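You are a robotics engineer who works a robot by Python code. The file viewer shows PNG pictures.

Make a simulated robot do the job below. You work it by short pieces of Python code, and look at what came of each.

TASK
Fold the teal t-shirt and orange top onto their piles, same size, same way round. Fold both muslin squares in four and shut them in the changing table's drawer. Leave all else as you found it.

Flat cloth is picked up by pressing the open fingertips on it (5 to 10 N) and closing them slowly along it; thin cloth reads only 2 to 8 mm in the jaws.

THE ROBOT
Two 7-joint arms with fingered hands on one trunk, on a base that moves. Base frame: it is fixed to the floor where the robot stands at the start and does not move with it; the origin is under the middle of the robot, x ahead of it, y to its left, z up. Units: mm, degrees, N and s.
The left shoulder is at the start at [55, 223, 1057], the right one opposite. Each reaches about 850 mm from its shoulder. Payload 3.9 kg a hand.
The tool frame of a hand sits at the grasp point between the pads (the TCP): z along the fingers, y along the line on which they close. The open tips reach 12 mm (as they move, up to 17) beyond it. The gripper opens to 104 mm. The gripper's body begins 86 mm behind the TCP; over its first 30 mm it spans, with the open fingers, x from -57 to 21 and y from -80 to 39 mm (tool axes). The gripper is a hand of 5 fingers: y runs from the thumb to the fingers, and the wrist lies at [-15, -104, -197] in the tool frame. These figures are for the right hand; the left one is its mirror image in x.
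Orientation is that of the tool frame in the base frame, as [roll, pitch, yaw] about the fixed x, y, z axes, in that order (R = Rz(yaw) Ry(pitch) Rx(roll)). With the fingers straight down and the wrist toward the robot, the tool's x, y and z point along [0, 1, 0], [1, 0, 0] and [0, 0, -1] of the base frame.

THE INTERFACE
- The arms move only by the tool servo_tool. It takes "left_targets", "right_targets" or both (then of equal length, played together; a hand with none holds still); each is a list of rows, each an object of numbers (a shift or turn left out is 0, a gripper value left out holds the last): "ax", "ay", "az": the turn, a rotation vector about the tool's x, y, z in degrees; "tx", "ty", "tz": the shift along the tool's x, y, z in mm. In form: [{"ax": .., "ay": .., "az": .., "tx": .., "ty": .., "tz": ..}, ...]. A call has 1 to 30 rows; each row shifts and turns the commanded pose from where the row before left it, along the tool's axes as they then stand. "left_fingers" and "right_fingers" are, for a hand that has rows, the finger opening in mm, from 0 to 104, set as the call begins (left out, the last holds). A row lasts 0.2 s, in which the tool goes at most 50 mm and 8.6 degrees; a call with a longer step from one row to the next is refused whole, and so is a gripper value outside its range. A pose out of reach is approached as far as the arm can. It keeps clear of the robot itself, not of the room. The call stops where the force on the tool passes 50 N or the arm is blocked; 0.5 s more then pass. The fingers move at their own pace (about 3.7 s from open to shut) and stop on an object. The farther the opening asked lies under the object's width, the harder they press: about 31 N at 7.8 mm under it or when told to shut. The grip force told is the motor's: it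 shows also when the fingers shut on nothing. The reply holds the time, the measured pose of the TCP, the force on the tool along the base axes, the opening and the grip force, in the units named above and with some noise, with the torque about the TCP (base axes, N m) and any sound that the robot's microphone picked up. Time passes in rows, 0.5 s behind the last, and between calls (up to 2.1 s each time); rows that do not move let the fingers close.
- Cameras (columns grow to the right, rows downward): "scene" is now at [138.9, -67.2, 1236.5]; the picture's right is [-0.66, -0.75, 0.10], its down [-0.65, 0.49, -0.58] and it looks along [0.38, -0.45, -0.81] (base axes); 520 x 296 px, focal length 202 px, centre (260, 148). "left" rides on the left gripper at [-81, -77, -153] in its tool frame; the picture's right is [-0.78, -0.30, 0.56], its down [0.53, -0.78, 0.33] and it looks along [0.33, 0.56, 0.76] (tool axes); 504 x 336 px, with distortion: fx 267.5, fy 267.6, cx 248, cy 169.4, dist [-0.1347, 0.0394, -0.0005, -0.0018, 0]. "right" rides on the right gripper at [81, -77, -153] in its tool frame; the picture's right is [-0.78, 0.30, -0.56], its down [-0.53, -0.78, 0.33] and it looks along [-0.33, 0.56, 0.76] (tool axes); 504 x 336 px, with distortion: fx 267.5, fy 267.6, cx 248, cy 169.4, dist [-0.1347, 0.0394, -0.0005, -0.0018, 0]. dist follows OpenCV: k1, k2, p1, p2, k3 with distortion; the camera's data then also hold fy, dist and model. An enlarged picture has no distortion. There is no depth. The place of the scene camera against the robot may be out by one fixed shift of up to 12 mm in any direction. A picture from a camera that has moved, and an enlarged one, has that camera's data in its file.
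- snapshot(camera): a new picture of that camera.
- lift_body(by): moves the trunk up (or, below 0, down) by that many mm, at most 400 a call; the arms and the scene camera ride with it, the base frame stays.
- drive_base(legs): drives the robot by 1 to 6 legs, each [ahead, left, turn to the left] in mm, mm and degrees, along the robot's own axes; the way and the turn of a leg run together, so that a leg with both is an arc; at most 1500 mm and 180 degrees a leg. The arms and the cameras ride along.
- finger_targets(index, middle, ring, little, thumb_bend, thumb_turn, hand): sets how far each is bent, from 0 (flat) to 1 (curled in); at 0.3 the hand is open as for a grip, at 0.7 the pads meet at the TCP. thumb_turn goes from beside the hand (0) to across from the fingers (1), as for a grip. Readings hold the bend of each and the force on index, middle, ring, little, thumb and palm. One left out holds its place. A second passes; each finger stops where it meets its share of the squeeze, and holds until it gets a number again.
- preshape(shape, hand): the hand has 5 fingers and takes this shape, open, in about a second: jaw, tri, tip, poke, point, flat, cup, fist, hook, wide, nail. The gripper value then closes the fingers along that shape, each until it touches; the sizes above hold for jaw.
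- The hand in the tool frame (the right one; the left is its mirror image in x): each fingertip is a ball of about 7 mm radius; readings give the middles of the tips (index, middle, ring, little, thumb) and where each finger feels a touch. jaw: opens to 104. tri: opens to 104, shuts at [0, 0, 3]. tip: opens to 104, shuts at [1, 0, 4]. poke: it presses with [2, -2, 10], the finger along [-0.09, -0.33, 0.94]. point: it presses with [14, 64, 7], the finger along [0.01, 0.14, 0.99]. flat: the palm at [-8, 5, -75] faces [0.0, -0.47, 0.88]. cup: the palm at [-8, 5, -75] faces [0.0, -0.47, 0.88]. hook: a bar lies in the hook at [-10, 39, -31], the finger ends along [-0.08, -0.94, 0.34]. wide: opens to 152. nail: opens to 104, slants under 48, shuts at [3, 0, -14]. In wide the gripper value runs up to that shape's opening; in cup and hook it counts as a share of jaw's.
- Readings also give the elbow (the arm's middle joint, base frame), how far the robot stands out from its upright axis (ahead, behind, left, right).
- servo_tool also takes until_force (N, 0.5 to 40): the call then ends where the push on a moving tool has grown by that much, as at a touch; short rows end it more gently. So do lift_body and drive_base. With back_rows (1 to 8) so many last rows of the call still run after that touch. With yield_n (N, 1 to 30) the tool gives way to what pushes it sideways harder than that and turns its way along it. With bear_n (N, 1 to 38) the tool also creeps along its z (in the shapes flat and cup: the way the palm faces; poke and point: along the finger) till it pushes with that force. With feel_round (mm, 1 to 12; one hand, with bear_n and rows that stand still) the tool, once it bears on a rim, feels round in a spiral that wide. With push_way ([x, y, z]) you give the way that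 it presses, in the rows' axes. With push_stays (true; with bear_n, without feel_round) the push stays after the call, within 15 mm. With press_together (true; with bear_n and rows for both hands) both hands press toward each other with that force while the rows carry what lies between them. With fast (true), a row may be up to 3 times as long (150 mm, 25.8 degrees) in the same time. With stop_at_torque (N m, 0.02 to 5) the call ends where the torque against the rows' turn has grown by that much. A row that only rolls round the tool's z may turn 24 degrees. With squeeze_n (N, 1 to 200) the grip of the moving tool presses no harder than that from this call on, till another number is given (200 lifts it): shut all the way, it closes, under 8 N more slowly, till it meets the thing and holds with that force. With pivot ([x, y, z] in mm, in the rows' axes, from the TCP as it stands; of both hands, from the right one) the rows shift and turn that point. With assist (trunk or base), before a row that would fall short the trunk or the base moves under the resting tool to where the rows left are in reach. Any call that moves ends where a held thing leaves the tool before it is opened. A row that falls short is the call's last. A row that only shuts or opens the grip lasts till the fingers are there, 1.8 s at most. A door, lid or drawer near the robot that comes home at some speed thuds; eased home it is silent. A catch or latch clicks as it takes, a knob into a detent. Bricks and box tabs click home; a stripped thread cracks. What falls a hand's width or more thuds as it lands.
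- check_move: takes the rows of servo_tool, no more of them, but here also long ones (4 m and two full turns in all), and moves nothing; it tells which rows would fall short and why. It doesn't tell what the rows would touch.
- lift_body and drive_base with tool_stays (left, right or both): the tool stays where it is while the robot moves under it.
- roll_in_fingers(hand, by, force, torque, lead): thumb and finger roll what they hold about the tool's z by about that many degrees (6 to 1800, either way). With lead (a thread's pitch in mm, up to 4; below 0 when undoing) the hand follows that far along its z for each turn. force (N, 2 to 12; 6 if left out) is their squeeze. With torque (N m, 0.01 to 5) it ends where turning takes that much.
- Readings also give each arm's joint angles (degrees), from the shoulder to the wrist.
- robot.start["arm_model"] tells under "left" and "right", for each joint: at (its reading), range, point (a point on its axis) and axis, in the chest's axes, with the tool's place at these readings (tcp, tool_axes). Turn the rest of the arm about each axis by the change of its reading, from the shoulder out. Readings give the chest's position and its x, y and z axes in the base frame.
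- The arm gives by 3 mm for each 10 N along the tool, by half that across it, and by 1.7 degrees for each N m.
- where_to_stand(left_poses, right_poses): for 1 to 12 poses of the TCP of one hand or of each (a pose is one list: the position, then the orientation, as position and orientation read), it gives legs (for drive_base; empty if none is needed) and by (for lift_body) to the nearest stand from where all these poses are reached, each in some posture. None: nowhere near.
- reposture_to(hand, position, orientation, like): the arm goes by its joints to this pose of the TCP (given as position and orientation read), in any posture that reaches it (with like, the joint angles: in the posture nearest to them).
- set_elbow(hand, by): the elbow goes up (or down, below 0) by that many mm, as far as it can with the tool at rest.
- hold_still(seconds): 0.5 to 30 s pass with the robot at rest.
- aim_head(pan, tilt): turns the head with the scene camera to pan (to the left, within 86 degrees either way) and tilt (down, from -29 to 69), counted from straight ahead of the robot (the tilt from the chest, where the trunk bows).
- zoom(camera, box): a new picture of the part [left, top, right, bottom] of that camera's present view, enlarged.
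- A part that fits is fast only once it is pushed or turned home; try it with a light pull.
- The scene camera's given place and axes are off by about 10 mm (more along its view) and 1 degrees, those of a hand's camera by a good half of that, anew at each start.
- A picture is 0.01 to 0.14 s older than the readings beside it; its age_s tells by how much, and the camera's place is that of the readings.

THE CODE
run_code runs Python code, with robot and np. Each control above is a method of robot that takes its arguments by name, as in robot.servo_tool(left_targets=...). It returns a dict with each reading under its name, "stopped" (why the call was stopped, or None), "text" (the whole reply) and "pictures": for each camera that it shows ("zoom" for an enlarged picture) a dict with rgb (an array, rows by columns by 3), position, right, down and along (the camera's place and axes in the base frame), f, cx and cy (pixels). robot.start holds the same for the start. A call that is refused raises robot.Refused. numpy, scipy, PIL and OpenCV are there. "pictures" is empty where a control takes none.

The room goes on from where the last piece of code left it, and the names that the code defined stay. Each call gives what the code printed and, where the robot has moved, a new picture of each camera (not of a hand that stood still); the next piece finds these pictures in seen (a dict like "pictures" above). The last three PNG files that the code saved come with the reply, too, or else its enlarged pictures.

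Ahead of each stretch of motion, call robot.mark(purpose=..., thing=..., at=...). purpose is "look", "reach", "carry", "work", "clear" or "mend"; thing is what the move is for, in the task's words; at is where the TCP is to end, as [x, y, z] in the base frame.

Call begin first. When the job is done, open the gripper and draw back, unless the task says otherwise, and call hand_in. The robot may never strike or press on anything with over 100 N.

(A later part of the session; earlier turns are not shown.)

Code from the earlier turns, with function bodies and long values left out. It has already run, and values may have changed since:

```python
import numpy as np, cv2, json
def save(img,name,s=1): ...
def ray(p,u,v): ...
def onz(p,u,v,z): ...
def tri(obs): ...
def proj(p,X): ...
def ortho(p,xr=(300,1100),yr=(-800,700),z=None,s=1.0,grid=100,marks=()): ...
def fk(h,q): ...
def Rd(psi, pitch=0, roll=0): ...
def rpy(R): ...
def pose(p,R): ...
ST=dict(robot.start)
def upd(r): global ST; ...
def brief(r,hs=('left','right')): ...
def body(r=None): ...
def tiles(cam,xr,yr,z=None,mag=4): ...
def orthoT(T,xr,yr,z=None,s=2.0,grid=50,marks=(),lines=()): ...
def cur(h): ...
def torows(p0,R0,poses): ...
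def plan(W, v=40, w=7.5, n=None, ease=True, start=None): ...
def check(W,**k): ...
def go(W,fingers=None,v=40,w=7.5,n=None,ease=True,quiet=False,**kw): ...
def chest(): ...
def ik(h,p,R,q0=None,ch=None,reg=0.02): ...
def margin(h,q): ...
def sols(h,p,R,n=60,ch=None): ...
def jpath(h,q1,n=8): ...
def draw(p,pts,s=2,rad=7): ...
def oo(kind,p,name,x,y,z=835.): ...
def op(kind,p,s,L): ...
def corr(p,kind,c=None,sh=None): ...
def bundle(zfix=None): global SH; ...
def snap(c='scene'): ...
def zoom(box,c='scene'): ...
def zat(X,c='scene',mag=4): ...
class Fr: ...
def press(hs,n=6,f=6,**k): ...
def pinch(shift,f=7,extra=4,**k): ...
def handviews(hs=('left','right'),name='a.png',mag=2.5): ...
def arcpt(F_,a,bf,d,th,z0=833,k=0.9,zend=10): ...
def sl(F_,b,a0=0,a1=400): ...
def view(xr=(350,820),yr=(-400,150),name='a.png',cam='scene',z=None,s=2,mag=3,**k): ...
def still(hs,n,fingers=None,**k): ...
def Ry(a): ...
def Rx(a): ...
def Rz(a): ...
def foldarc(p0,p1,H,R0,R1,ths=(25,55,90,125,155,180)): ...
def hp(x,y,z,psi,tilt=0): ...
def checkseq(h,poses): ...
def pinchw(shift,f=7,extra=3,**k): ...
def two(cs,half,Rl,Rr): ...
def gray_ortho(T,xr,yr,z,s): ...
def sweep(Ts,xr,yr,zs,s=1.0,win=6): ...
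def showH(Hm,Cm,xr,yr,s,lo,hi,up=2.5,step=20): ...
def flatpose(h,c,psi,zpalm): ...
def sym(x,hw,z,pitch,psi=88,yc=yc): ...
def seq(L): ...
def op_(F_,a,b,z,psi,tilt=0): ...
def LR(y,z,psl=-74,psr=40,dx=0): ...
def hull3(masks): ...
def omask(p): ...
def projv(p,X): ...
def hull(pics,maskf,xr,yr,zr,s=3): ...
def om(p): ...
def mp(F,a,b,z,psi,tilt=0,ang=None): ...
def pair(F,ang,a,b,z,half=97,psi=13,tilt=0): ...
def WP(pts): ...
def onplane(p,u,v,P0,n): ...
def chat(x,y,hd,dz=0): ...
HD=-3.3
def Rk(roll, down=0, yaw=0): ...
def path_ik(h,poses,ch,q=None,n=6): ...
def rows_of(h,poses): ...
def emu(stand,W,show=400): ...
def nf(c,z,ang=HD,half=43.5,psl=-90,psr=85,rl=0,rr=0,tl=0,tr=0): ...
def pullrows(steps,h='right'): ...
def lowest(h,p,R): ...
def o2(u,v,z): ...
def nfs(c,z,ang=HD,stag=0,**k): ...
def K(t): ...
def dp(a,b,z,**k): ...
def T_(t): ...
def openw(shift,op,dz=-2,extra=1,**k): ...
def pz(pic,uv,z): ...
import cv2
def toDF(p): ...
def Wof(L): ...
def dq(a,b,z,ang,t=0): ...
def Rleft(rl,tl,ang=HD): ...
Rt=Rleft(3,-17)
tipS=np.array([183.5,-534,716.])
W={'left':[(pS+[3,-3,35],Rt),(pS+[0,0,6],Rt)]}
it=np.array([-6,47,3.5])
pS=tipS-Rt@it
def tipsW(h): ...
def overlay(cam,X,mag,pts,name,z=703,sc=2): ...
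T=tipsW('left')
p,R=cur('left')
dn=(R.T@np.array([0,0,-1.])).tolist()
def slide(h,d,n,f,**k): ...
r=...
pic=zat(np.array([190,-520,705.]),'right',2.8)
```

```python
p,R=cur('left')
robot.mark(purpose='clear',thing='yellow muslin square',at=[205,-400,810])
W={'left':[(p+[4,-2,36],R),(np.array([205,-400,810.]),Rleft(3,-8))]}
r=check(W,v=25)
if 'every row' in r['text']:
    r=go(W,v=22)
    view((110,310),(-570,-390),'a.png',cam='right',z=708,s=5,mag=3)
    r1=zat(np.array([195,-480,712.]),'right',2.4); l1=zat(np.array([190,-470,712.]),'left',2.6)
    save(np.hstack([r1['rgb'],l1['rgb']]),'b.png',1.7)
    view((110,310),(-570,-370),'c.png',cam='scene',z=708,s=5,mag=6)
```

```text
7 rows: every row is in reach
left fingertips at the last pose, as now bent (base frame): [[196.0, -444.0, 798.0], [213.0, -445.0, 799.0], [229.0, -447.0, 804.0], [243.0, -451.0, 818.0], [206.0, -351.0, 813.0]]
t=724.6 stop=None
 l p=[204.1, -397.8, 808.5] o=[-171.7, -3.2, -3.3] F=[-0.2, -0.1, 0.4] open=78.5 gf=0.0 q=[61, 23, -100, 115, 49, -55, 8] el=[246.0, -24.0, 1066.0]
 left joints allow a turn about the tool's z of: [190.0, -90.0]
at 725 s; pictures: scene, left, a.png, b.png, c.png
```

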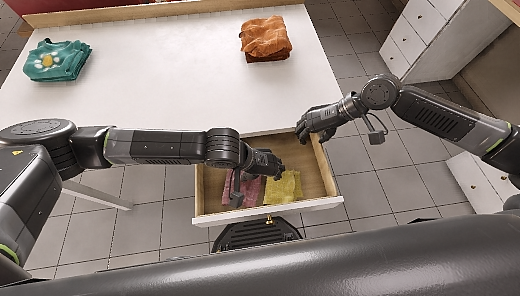

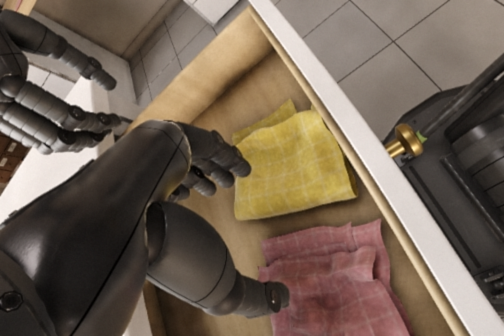

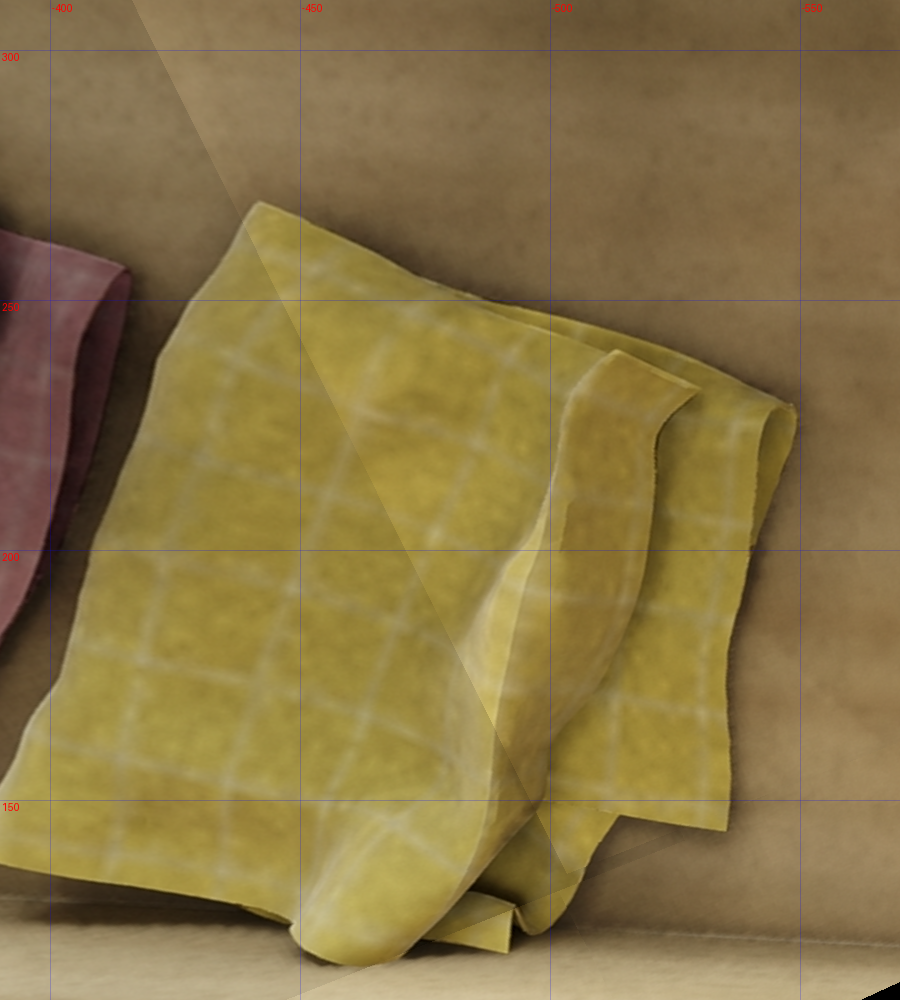

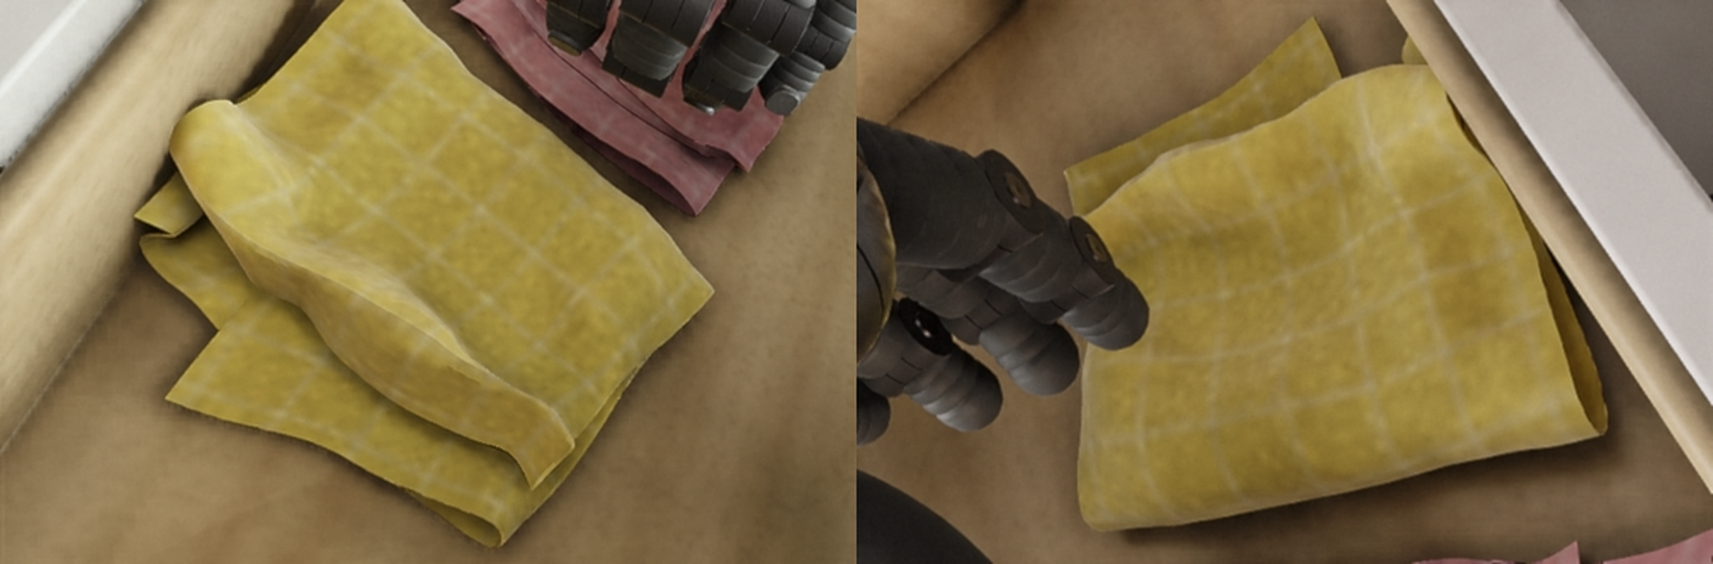

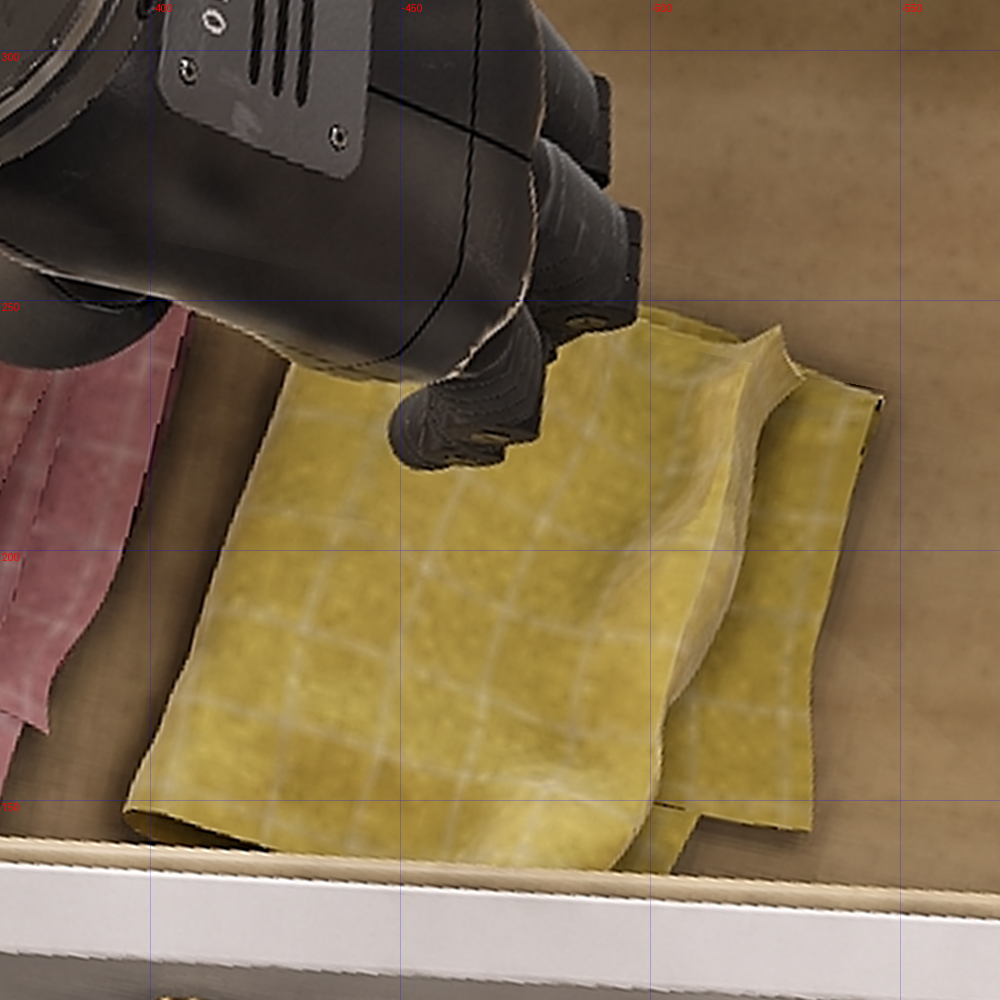

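```python
Rs=Rleft(3,1.5,-11)
it=np.array([-6.3,21,3.8])
yax=Rs[:,1].copy(); yax[2]=0; yax/=np.linalg.norm(yax)
tipA=np.array([174,-509.5,748.]); tipB=tipA-13*yax; tipB[2]=711
pA=tipA-Rs@it; pB=tipB-Rs@it
print(pA,pB,'thumb',pB+Rs@[0.3,-22,3.3],'middle',pB+Rs@[11,21,4])
W={'left':[(pA+[4,6,22],Rs),(pA,Rs)]}
r=check(W,v=20)
if 'every row' in r['text']:
    robot.mark(purpose='mend',thing='yellow muslin square',at=pB.round().tolist())
    r=go(W,{'left':29},n=10)
    print(tipsW('left').round(1).tolist())
    r1=zat(np.array([180,-500,725.]),'right',3); l1=zat(np.array([170,-500,725.]),'left',2.6)
    save(np.hstack([r1['rgb'],l1['rgb']]),'b.png',1.7)
```

```text
[ 184.0334575  -489.96325264  751.57424583] [ 186.53146081 -477.2055107   714.57424583] thumb [ 191.20448554 -455.79776811  710.72049481] middle [ 193.46615254 -500.04586553  711.70575458]
8 rows: every row is in reach
left fingertips at the last pose, as now bent (base frame): [[169.0, -536.0, 749.0], [186.0, -539.0, 750.0], [202.0, -542.0, 755.0], [216.0, -546.0, 770.0], [193.0, -444.0, 748.0]]
t=727.6 stop=None
 l p=[183.4, -490.9, 752.8] o=[178.5, -2.9, -11.0] F=[-0.3, -0.5, 0.4] open=28.3 gf=0.2 q=[54, 11, -102, 97, 51, -40, -5] el=[232.0, -89.0, 1022.0]
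 left joints allow a turn about the tool's z of: [70.0, -100.0]
[[174.1, -509.7, 749.0], [189.6, -515.1, 750.6], [206.4, -516.9, 753.6], [219.7, -522.3, 768.0], [188.0, -469.2, 749.9]]
at 728 s; pictures: scene, left, b.png
```

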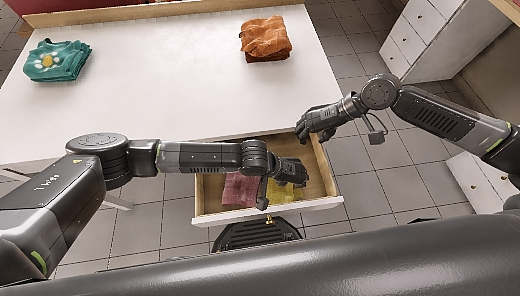

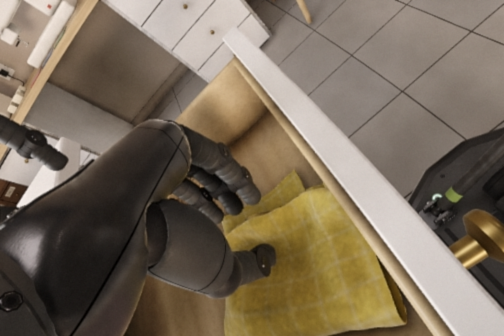

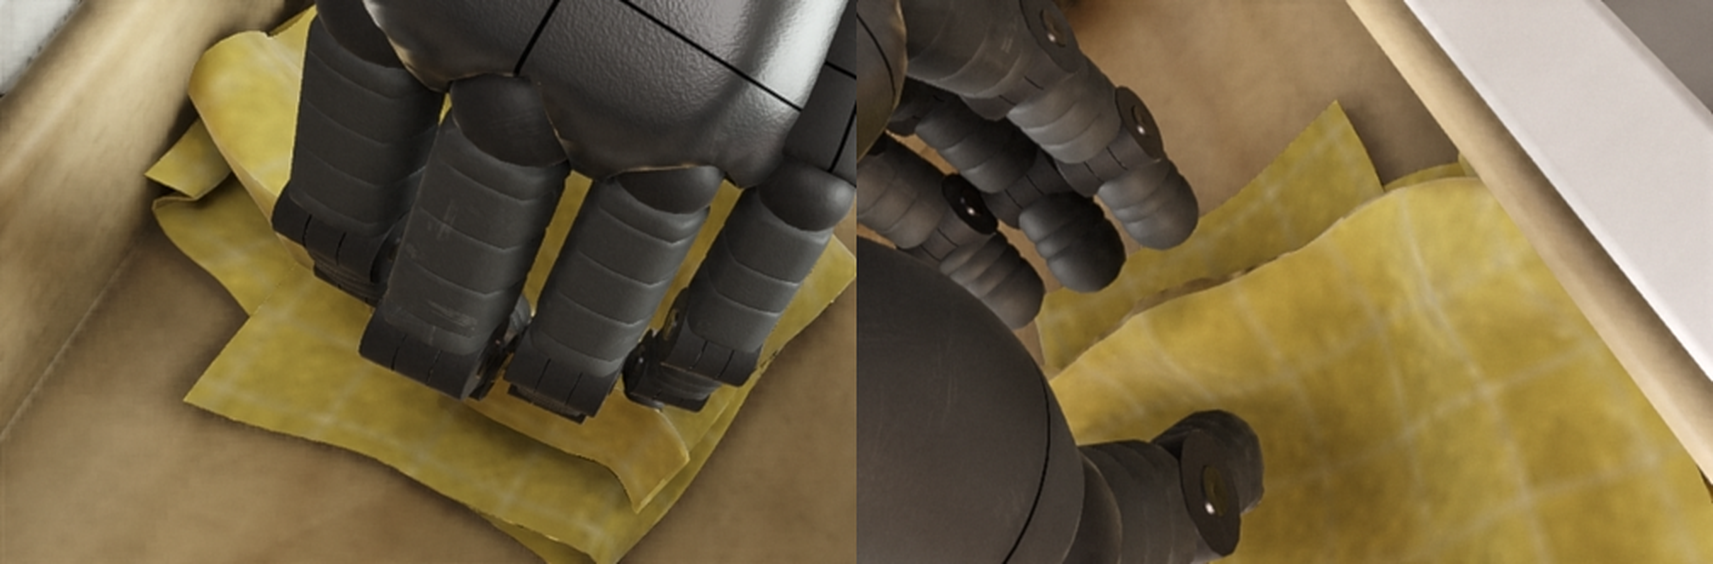

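```python
p,R=cur('left')
pB=p-16*yax; pB[2]=713
pM=p-8*yax; pM[2]=737
r=go({'left':[(pM,Rs),(pB,Rs)]},n=6,quiet=True)
r=press(['left'],n=5,f=6)
print(tipsW('left').round(1).tolist())
r1=zat(np.array([180,-500,715.]),'right',3); l1=zat(np.array([170,-495,715.]),'left',2.4)
save(np.hstack([r1['rgb'],l1['rgb']]),'b.png',1.7)
```

```text
t=730.6 stop=None
 l p=[186.6, -477.0, 712.1] o=[178.2, -2.9, -11.0] F=[-0.4, -1.2, 5.2] open=19.6 gf=2.0 q=[51, 12, -104, 92, 51, -34, -10] el=[221.0, -83.0, 1010.0]
 left_mean force: [-0.16, -0.81, 3.68]
 right_mean force: [-0.3, -0.81, -0.21]
 left joints allow a turn about the tool's z of: [70.0, -90.0]
   left [0.1, 0.0, 0.0, 0.0, 0.0, 0.1] [[-5.9, 14.9, 2.8], [10.6, 15.4, 5.0], [28.3, 13.1, 0.9], [43.3, 14.2, -11.8], [-0.2, -12.5, 2.0]]
[[178.1, -490.6, 709.5], [194.2, -494.3, 708.1], [211.9, -495.3, 713.0], [225.8, -498.7, 726.5], [188.9, -464.8, 709.7]]
at 731 s; pictures: scene, left, b.png
```

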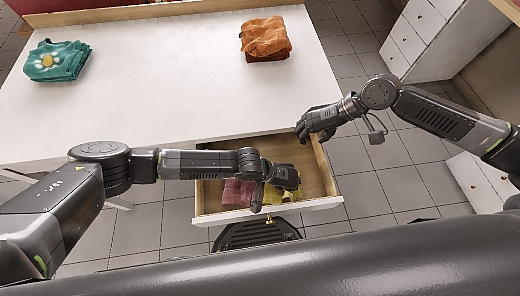

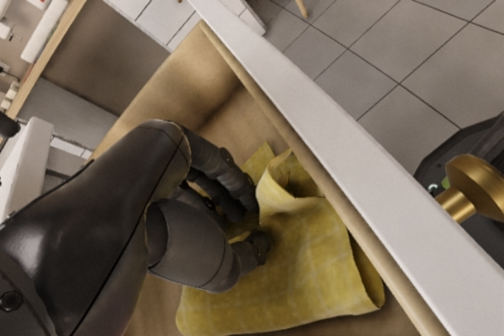

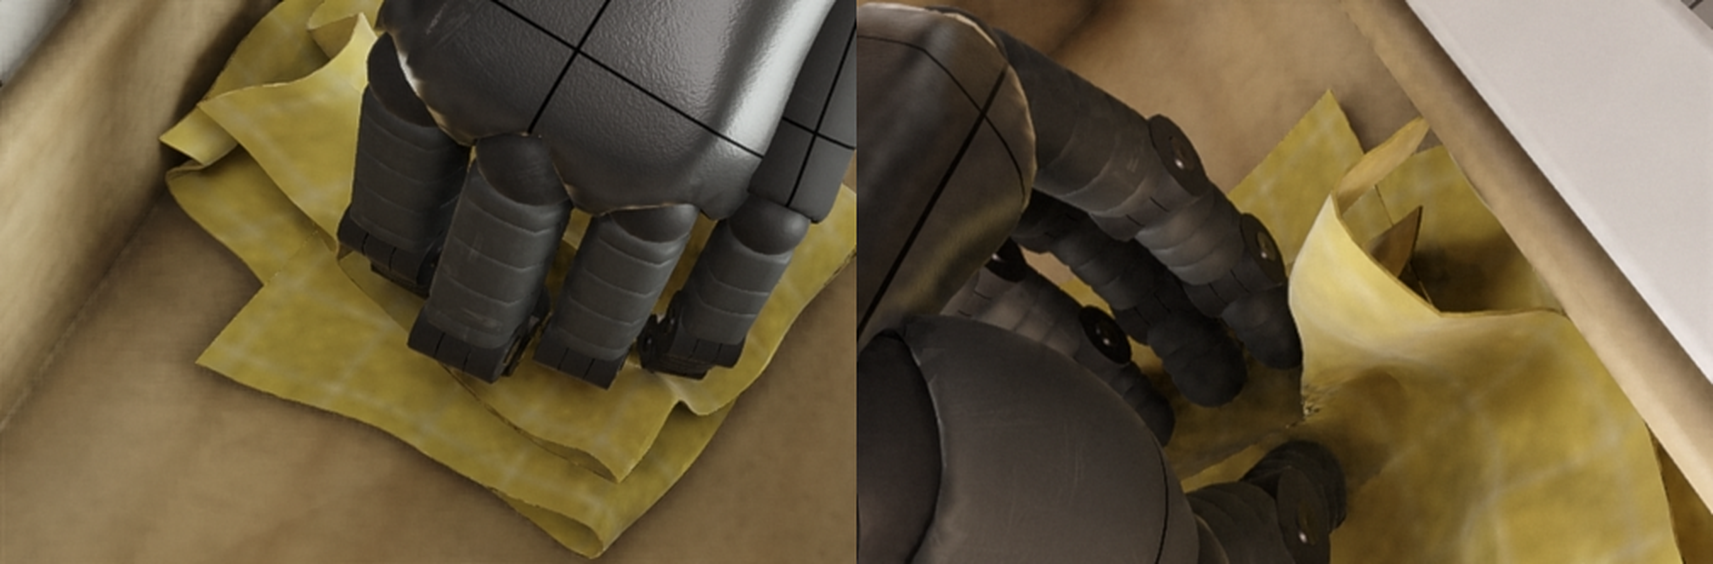

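```python
def spread(h,op,shift,f,n=None):
    p,R=cur(h); m=n or max(2,int(np.ceil((op-ST[h+'_opening'])/5.6))); t=R.T@np.r_[shift[:2],0]/m
    r=upd(robot.servo_tool(**{h+'_targets':[dict(tx=float(t[0]),ty=float(t[1]),tz=float(t[2]))]*m+[{}],h+'_fingers':op},bear_n=f)); brief(r,[h]); print(tipsW(h).round(1).tolist()); return r
r=spread('left',40,14*yax+np.array([2,0,0]),5)
r1=zat(np.array([180,-500,715.]),'right',3); l1=zat(np.array([170,-495,715.]),'left',2.4)
save(np.hstack([r1['rgb'],l1['rgb']]),'b.png',1.7)
```

```text
t=732.5 stop=None
 l p=[185.5, -489.7, 711.9] o=[178.4, -2.9, -11.0] F=[-0.3, -1.2, 2.9] open=34.2 gf=9.9 q=[50, 10, -104, 90, 51, -35, -9] el=[220.0, -96.0, 1007.0]
 left joints allow a turn about the tool's z of: [70.0, -90.0]
[[176.5, -510.1, 709.6], [191.6, -513.7, 710.1], [208.3, -517.9, 713.0], [221.4, -522.5, 726.5], [187.1, -476.2, 711.5]]
at 733 s; pictures: scene, left, b.png
```

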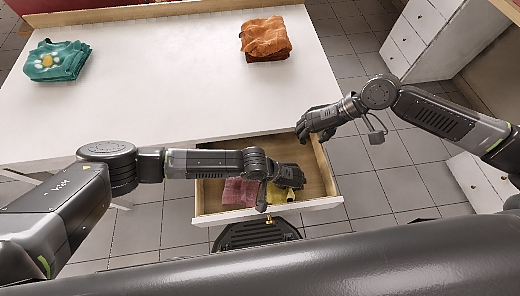

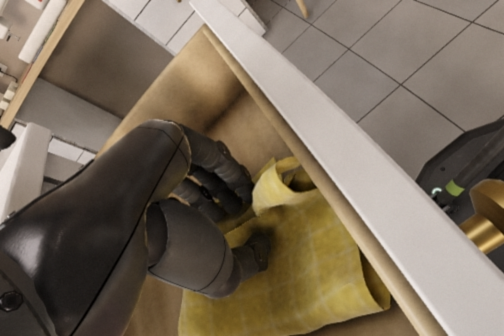

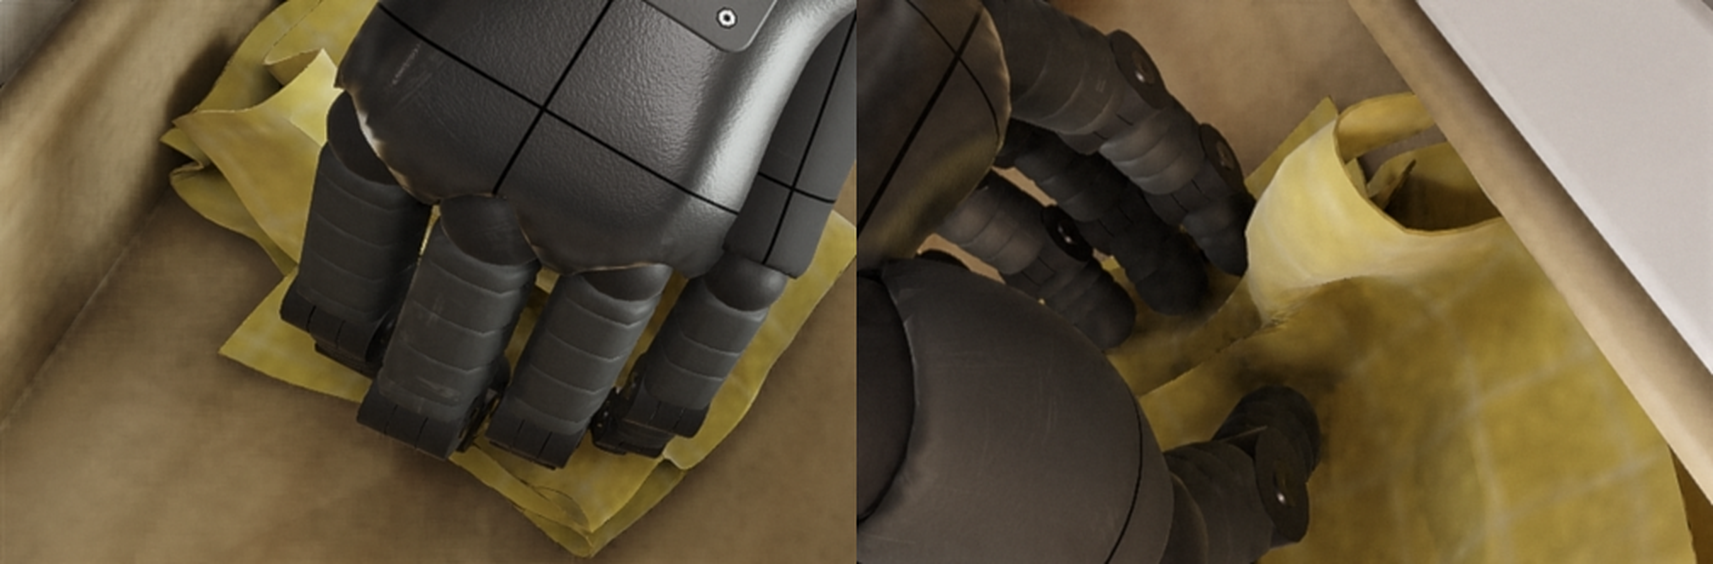

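```python
r=spread('left',52,-3*yax,3,n=4)
r1=zat(np.array([180,-500,715.]),'right',3); l1=zat(np.array([170,-495,715.]),'left',2.4)
save(np.hstack([r1['rgb'],l1['rgb']]),'a.png',1.7)
p,R=cur('left')
r=go({'left':[(p+[1,0,30],R),(p+[6,22,62],R)]},n=5)
r1=zat(np.array([185,-490,712.]),'right',2.4); l1=zat(np.array([175,-485,712.]),'left',2.2)
save(np.hstack([r1['rgb'],l1['rgb']]),'b.png',1.7)
```

```text
t=735.3 stop=None
 l p=[186.9, -485.8, 713.1] o=[178.7, -3.0, -11.0] F=[0.0, -0.2, 4.7] open=53.5 gf=0.0 q=[51, 10, -104, 91, 51, -35, -9] el=[221.0, -92.0, 1009.0]
 left joints allow a turn about the tool's z of: [70.0, -90.0]
[[174.7, -516.7, 709.7], [191.4, -520.4, 710.0], [207.8, -524.2, 714.4], [221.4, -527.8, 727.9], [193.5, -450.8, 709.5]]
t=737.0 stop=None
 l p=[192.8, -464.2, 773.8] o=[178.5, -2.9, -11.0] F=[-0.4, -0.6, -0.1] open=52.2 gf=0.0 q=[56, 16, -100, 103, 53, -41, -6] el=[237.0, -61.0, 1035.0]
 left joints allow a turn about the tool's z of: [90.0, -110.0]
at 737 s; pictures: scene, left, a.png, b.png
```

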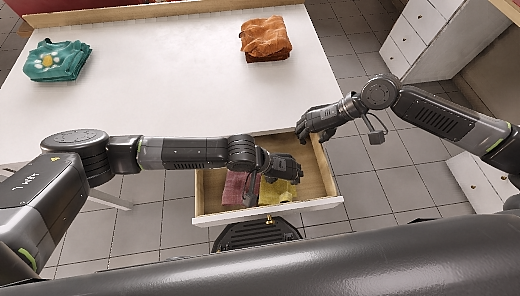

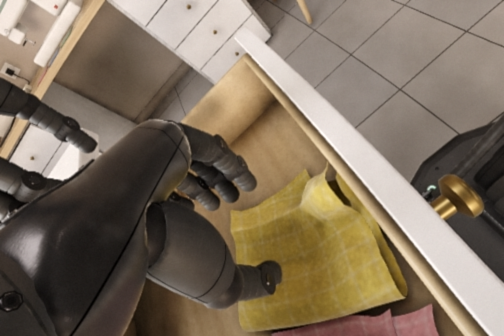

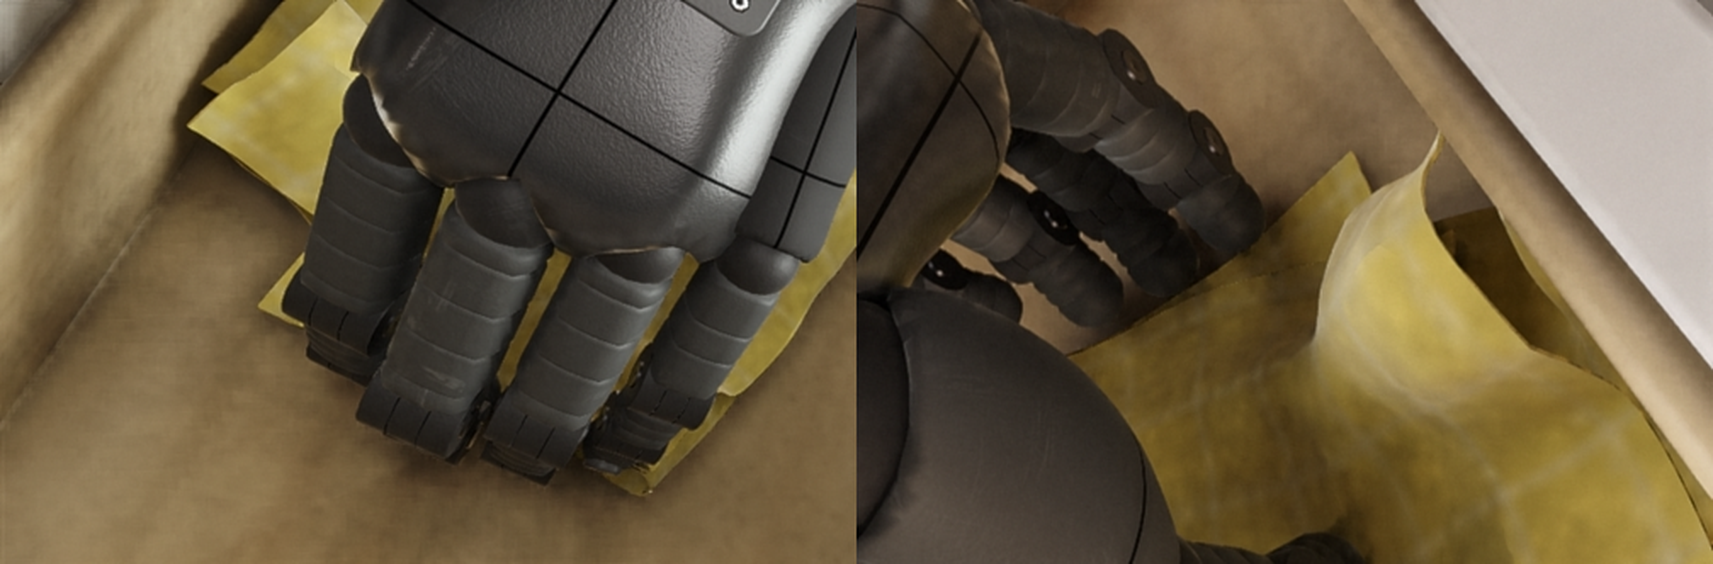

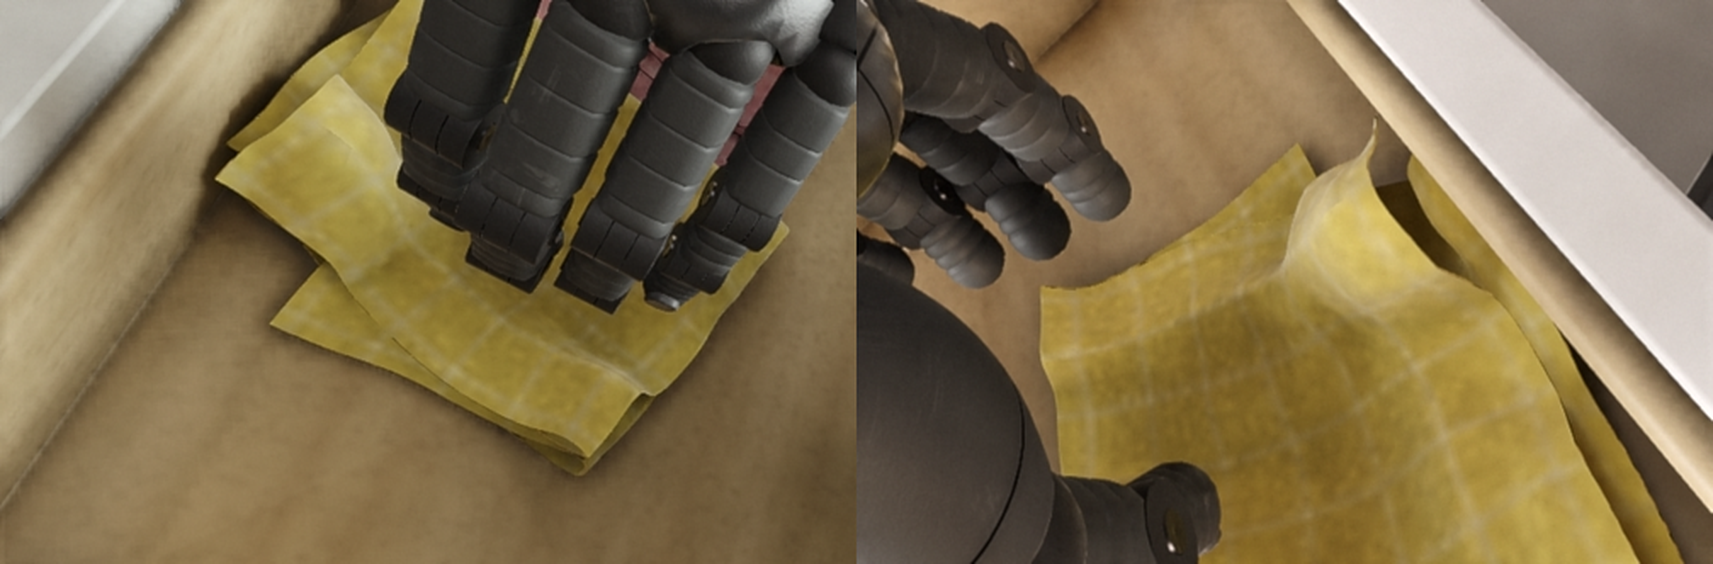

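```python
view((110,310),(-560,-340),'a.png',cam='right',z=708,s=4.5,mag=3)
view((110,310),(-560,-340),'b.png',cam='left',z=708,s=4.5,mag=3)
view((110,310),(-560,-240),'c.png',cam='scene',z=708,s=4,mag=6)
```

```text
at 737 s; pictures: a.png, b.png, c.png
```

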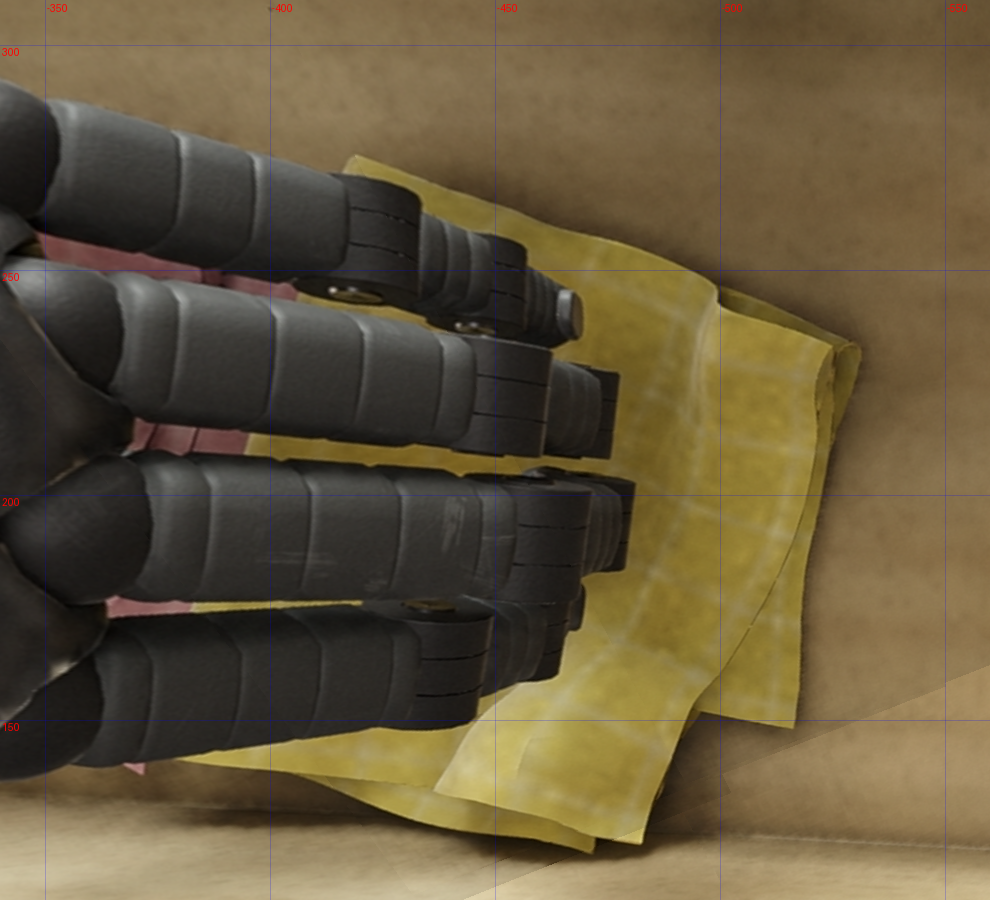

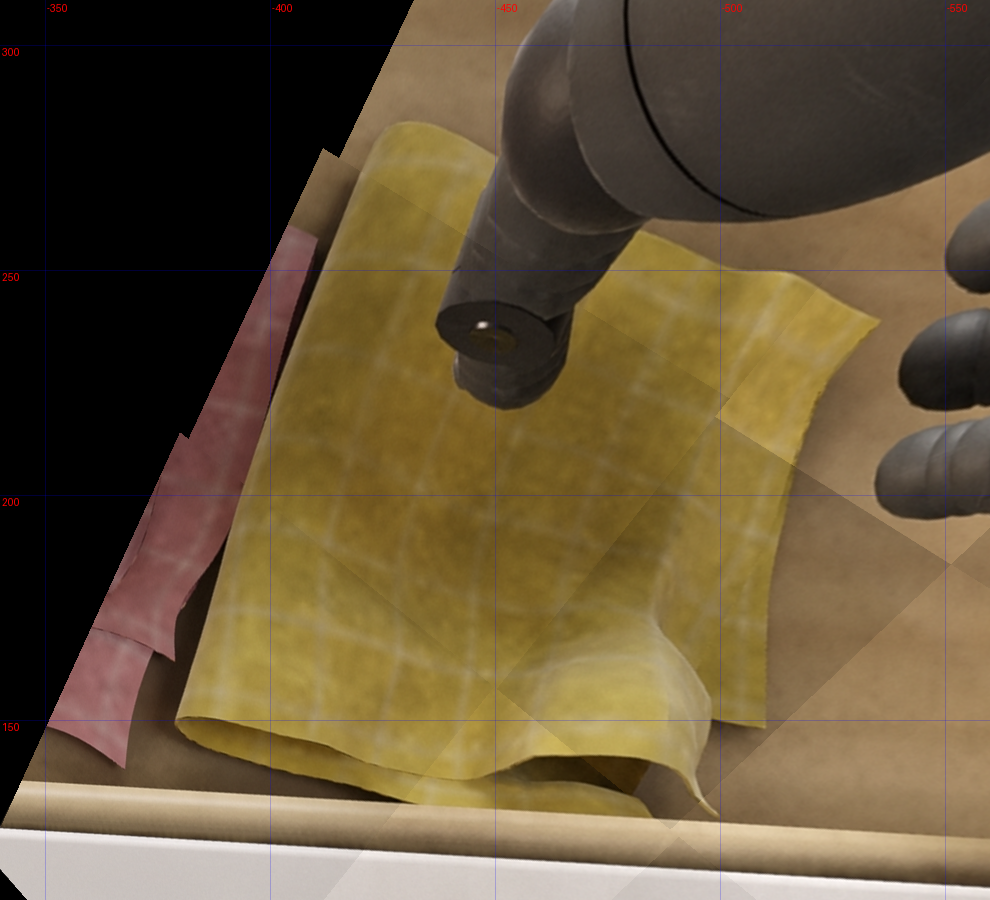

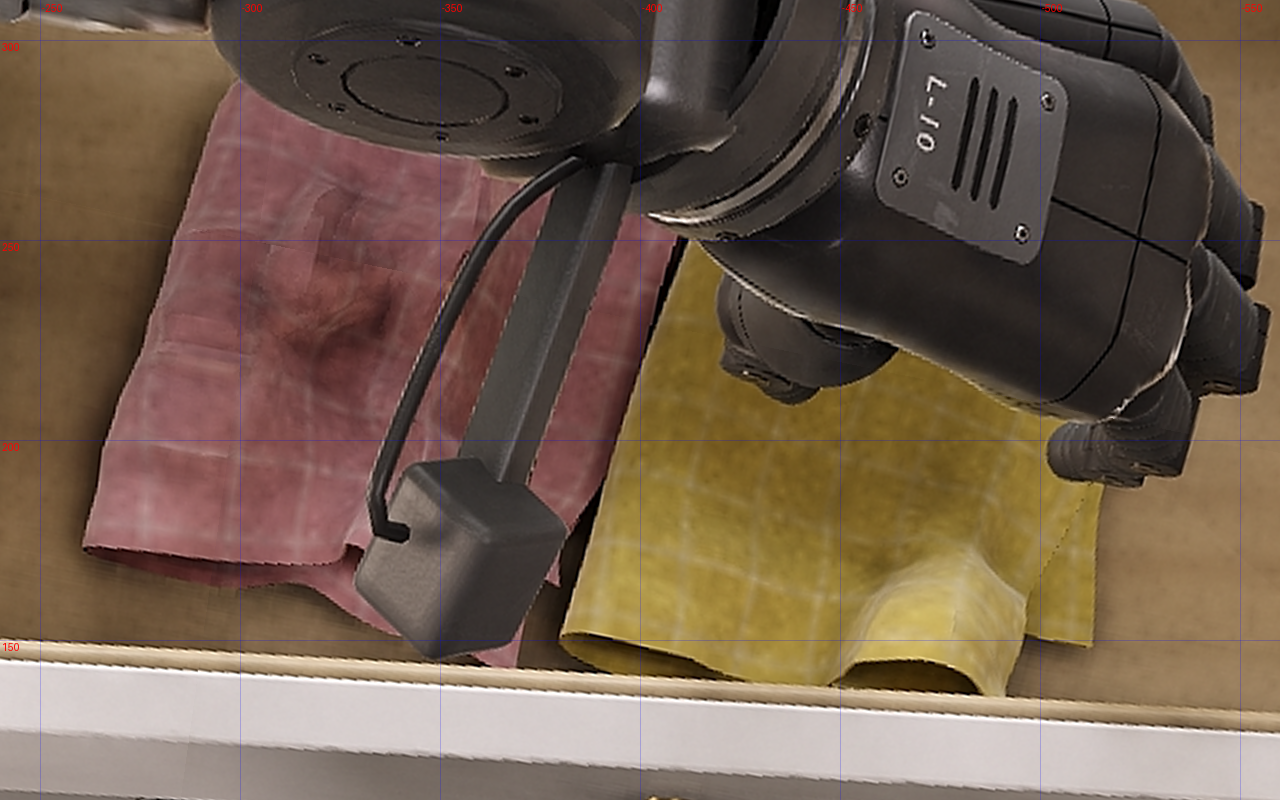

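```python
r1=zat(np.array([145,-470,722.]),'right',5); l1=zat(np.array([145,-470,722.]),'left',4.5); s1=zat(np.array([160,-470,720.]),'scene',6)
save(np.hstack([r1['rgb'],l1['rgb']]),'a.png',1.7); save(s1['rgb'],'b.png',2)
for p in (r1,l1,s1): print(np.round(p['position']))
```

```text
[ 189. -630.  995.]
[ 121. -372.  921.]
[  18. -366. 1384.]
at 737 s; pictures: a.png, b.png
```

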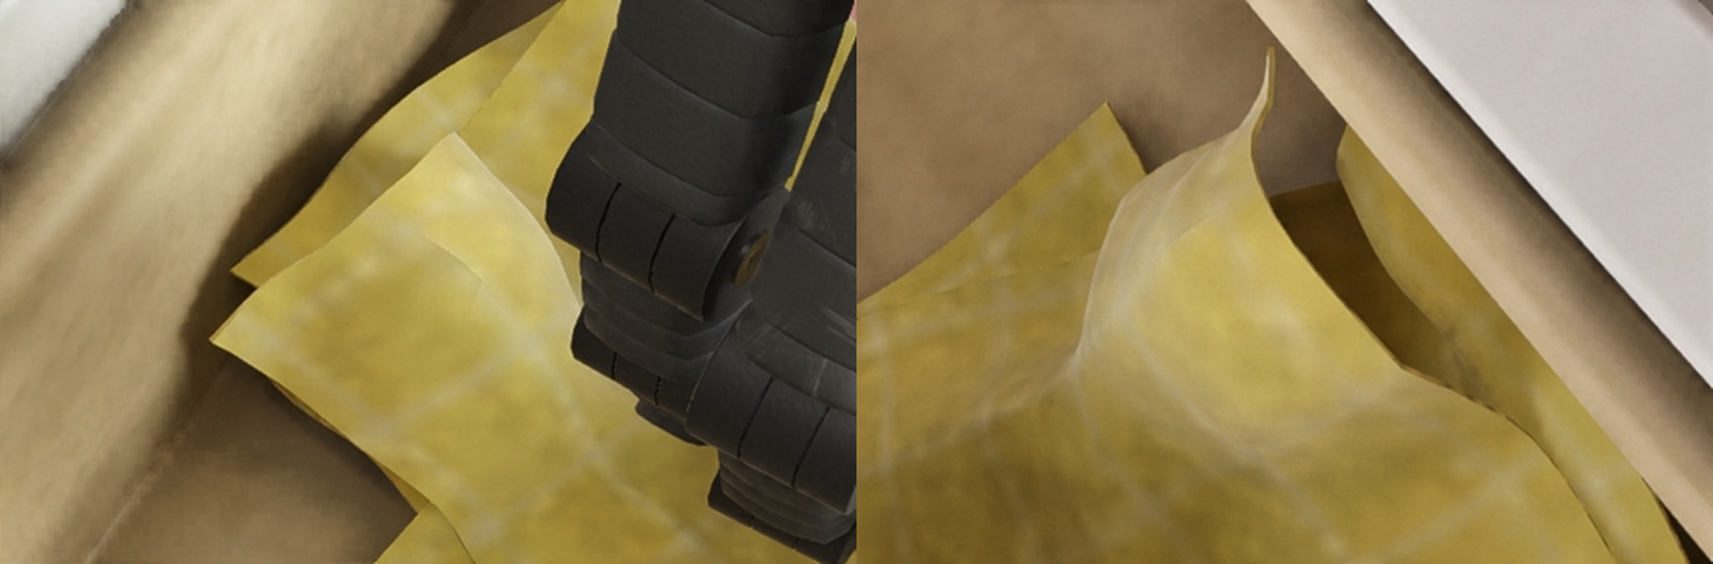

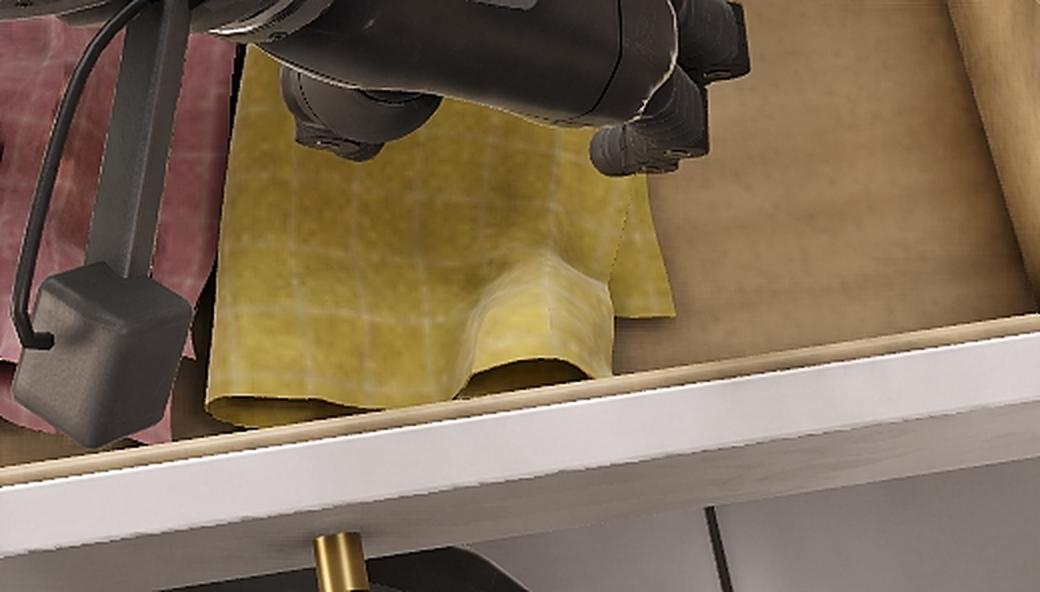

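```python
print('H_o',tri([(r1,210/1.7,340/1.7),(l1,(1271-857)/1.7,47/1.7)]))
Lc=np.array([(1271,47),(1273,100),(1252,140),(1260,185),(1285,232),(1330,285),(1398,365),(1450,385),(1510,415),(1560,470)],float); Lc[:,0]-=857
Lf=np.vstack([np.linspace(Lc[i],Lc[i+1],15) for i in range(len(Lc)-1)])/1.7
for uv in [(252,290),(300,260),(350,222),(400,182),(455,131),(500,85),(560,5)]:
    best=min(((tri([(r1,uv[0]/1.7,uv[1]/1.7),(l1,a,b)]),a,b) for a,b in Lf),key=lambda t:t[0][1][0])
    print(uv,best[0])
```

```text
H_o (array([ 127.1, -490.4,  724. ]), [0.9, 0.9])
(252, 290) (array([ 128.6, -485.2,  730.4]), [0.0, 0.0])
(300, 260) (array([ 131.7, -479.9,  732.5]), [0.0, 0.0])
(350, 222) (array([ 135.2, -475.2,  737.9]), [0.1, 0.1])
(400, 182) (array([ 138.1, -468. ,  739.7]), [0.0, 0.0])
(455, 131) (array([ 139.5, -454.5,  735.4]), [0.0, 0.0])
(500, 85) (array([ 140.6, -446.5,  737.5]), [1.2, 1.2])
(560, 5) (array([ 141.8, -440.7,  750.5]), [3.8, 3.8])
at 737 s; pictures: none, as the robot has not moved
```

```python
Rs=Rleft(3,1.0,-6)
yax=Rs[:,1].copy(); yax[2]=0; yax/=np.linalg.norm(yax)
it=np.array([-6.3,25.5,3.8])
tips=[np.array([153,-472,752.]),np.array([153,-474,738.]),np.array([153.5,-481,722.]),np.array([154,-485,710.5])]
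P=[t-Rs@it for t in tips]
W={'left':[(q,Rs) for q in P]}
r=check(W,v=12)
if 'every row' in r['text']:
    robot.mark(purpose='mend',thing='yellow muslin square',at=P[-1].round().tolist())
    r=go(W,{'left':38},v=11,until_force=4)
    r=press(['left'],n=4,f=4)
    print(tipsW('left').round(1).tolist())
    r1=zat(np.array([165,-490,715.]),'right',3); l1=zat(np.array([165,-485,715.]),'left',2.2)
    save(np.hstack([r1['rgb'],l1['rgb']]),'a.png',1.7)
```

```text
9 rows: every row is in reach
left fingertips at the last pose, as now bent (base frame): [[153.0, -492.0, 710.0], [170.0, -494.0, 711.0], [187.0, -497.0, 715.0], [201.0, -499.0, 729.0], [166.0, -426.0, 710.0]]
t=740.9 stop=None
 l p=[162.4, -460.3, 714.4] o=[179.2, -2.9, -6.3] F=[0.0, -0.2, 0.7] open=36.9 gf=0.0 q=[45, 16, -101, 99, 38, -40, 1] el=[199.0, -61.0, 990.0]
 left joints allow a turn about the tool's z of: [90.0, -80.0]
t=742.1 stop=None
 l p=[162.7, -460.2, 713.1] o=[179.2, -3.0, -6.3] F=[-0.4, -0.2, 3.2] open=39.5 gf=0.0 q=[45, 16, -101, 99, 38, -40, 1] el=[198.0, -61.0, 990.0]
 left_mean force: [-0.21, -0.21, 2.69]
 right_mean force: [-0.24, -0.87, -0.17]
 left joints allow a turn about the tool's z of: [90.0, -80.0]
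   left [0.0, 0.1, 0.0, 0.0, 0.0, 0.0] [[-6.3, 26.3, 4.3], [11.0, 25.7, 4.4], [27.8, 26.3, 0.6], [43.1, 29.0, -12.1], [-1.2, -27.0, 3.4]]
[[153.8, -485.7, 708.8], [171.0, -487.0, 709.6], [187.4, -489.4, 714.3], [201.7, -493.5, 727.8], [164.7, -433.3, 709.3]]
at 742 s; pictures: scene, left, a.png
```

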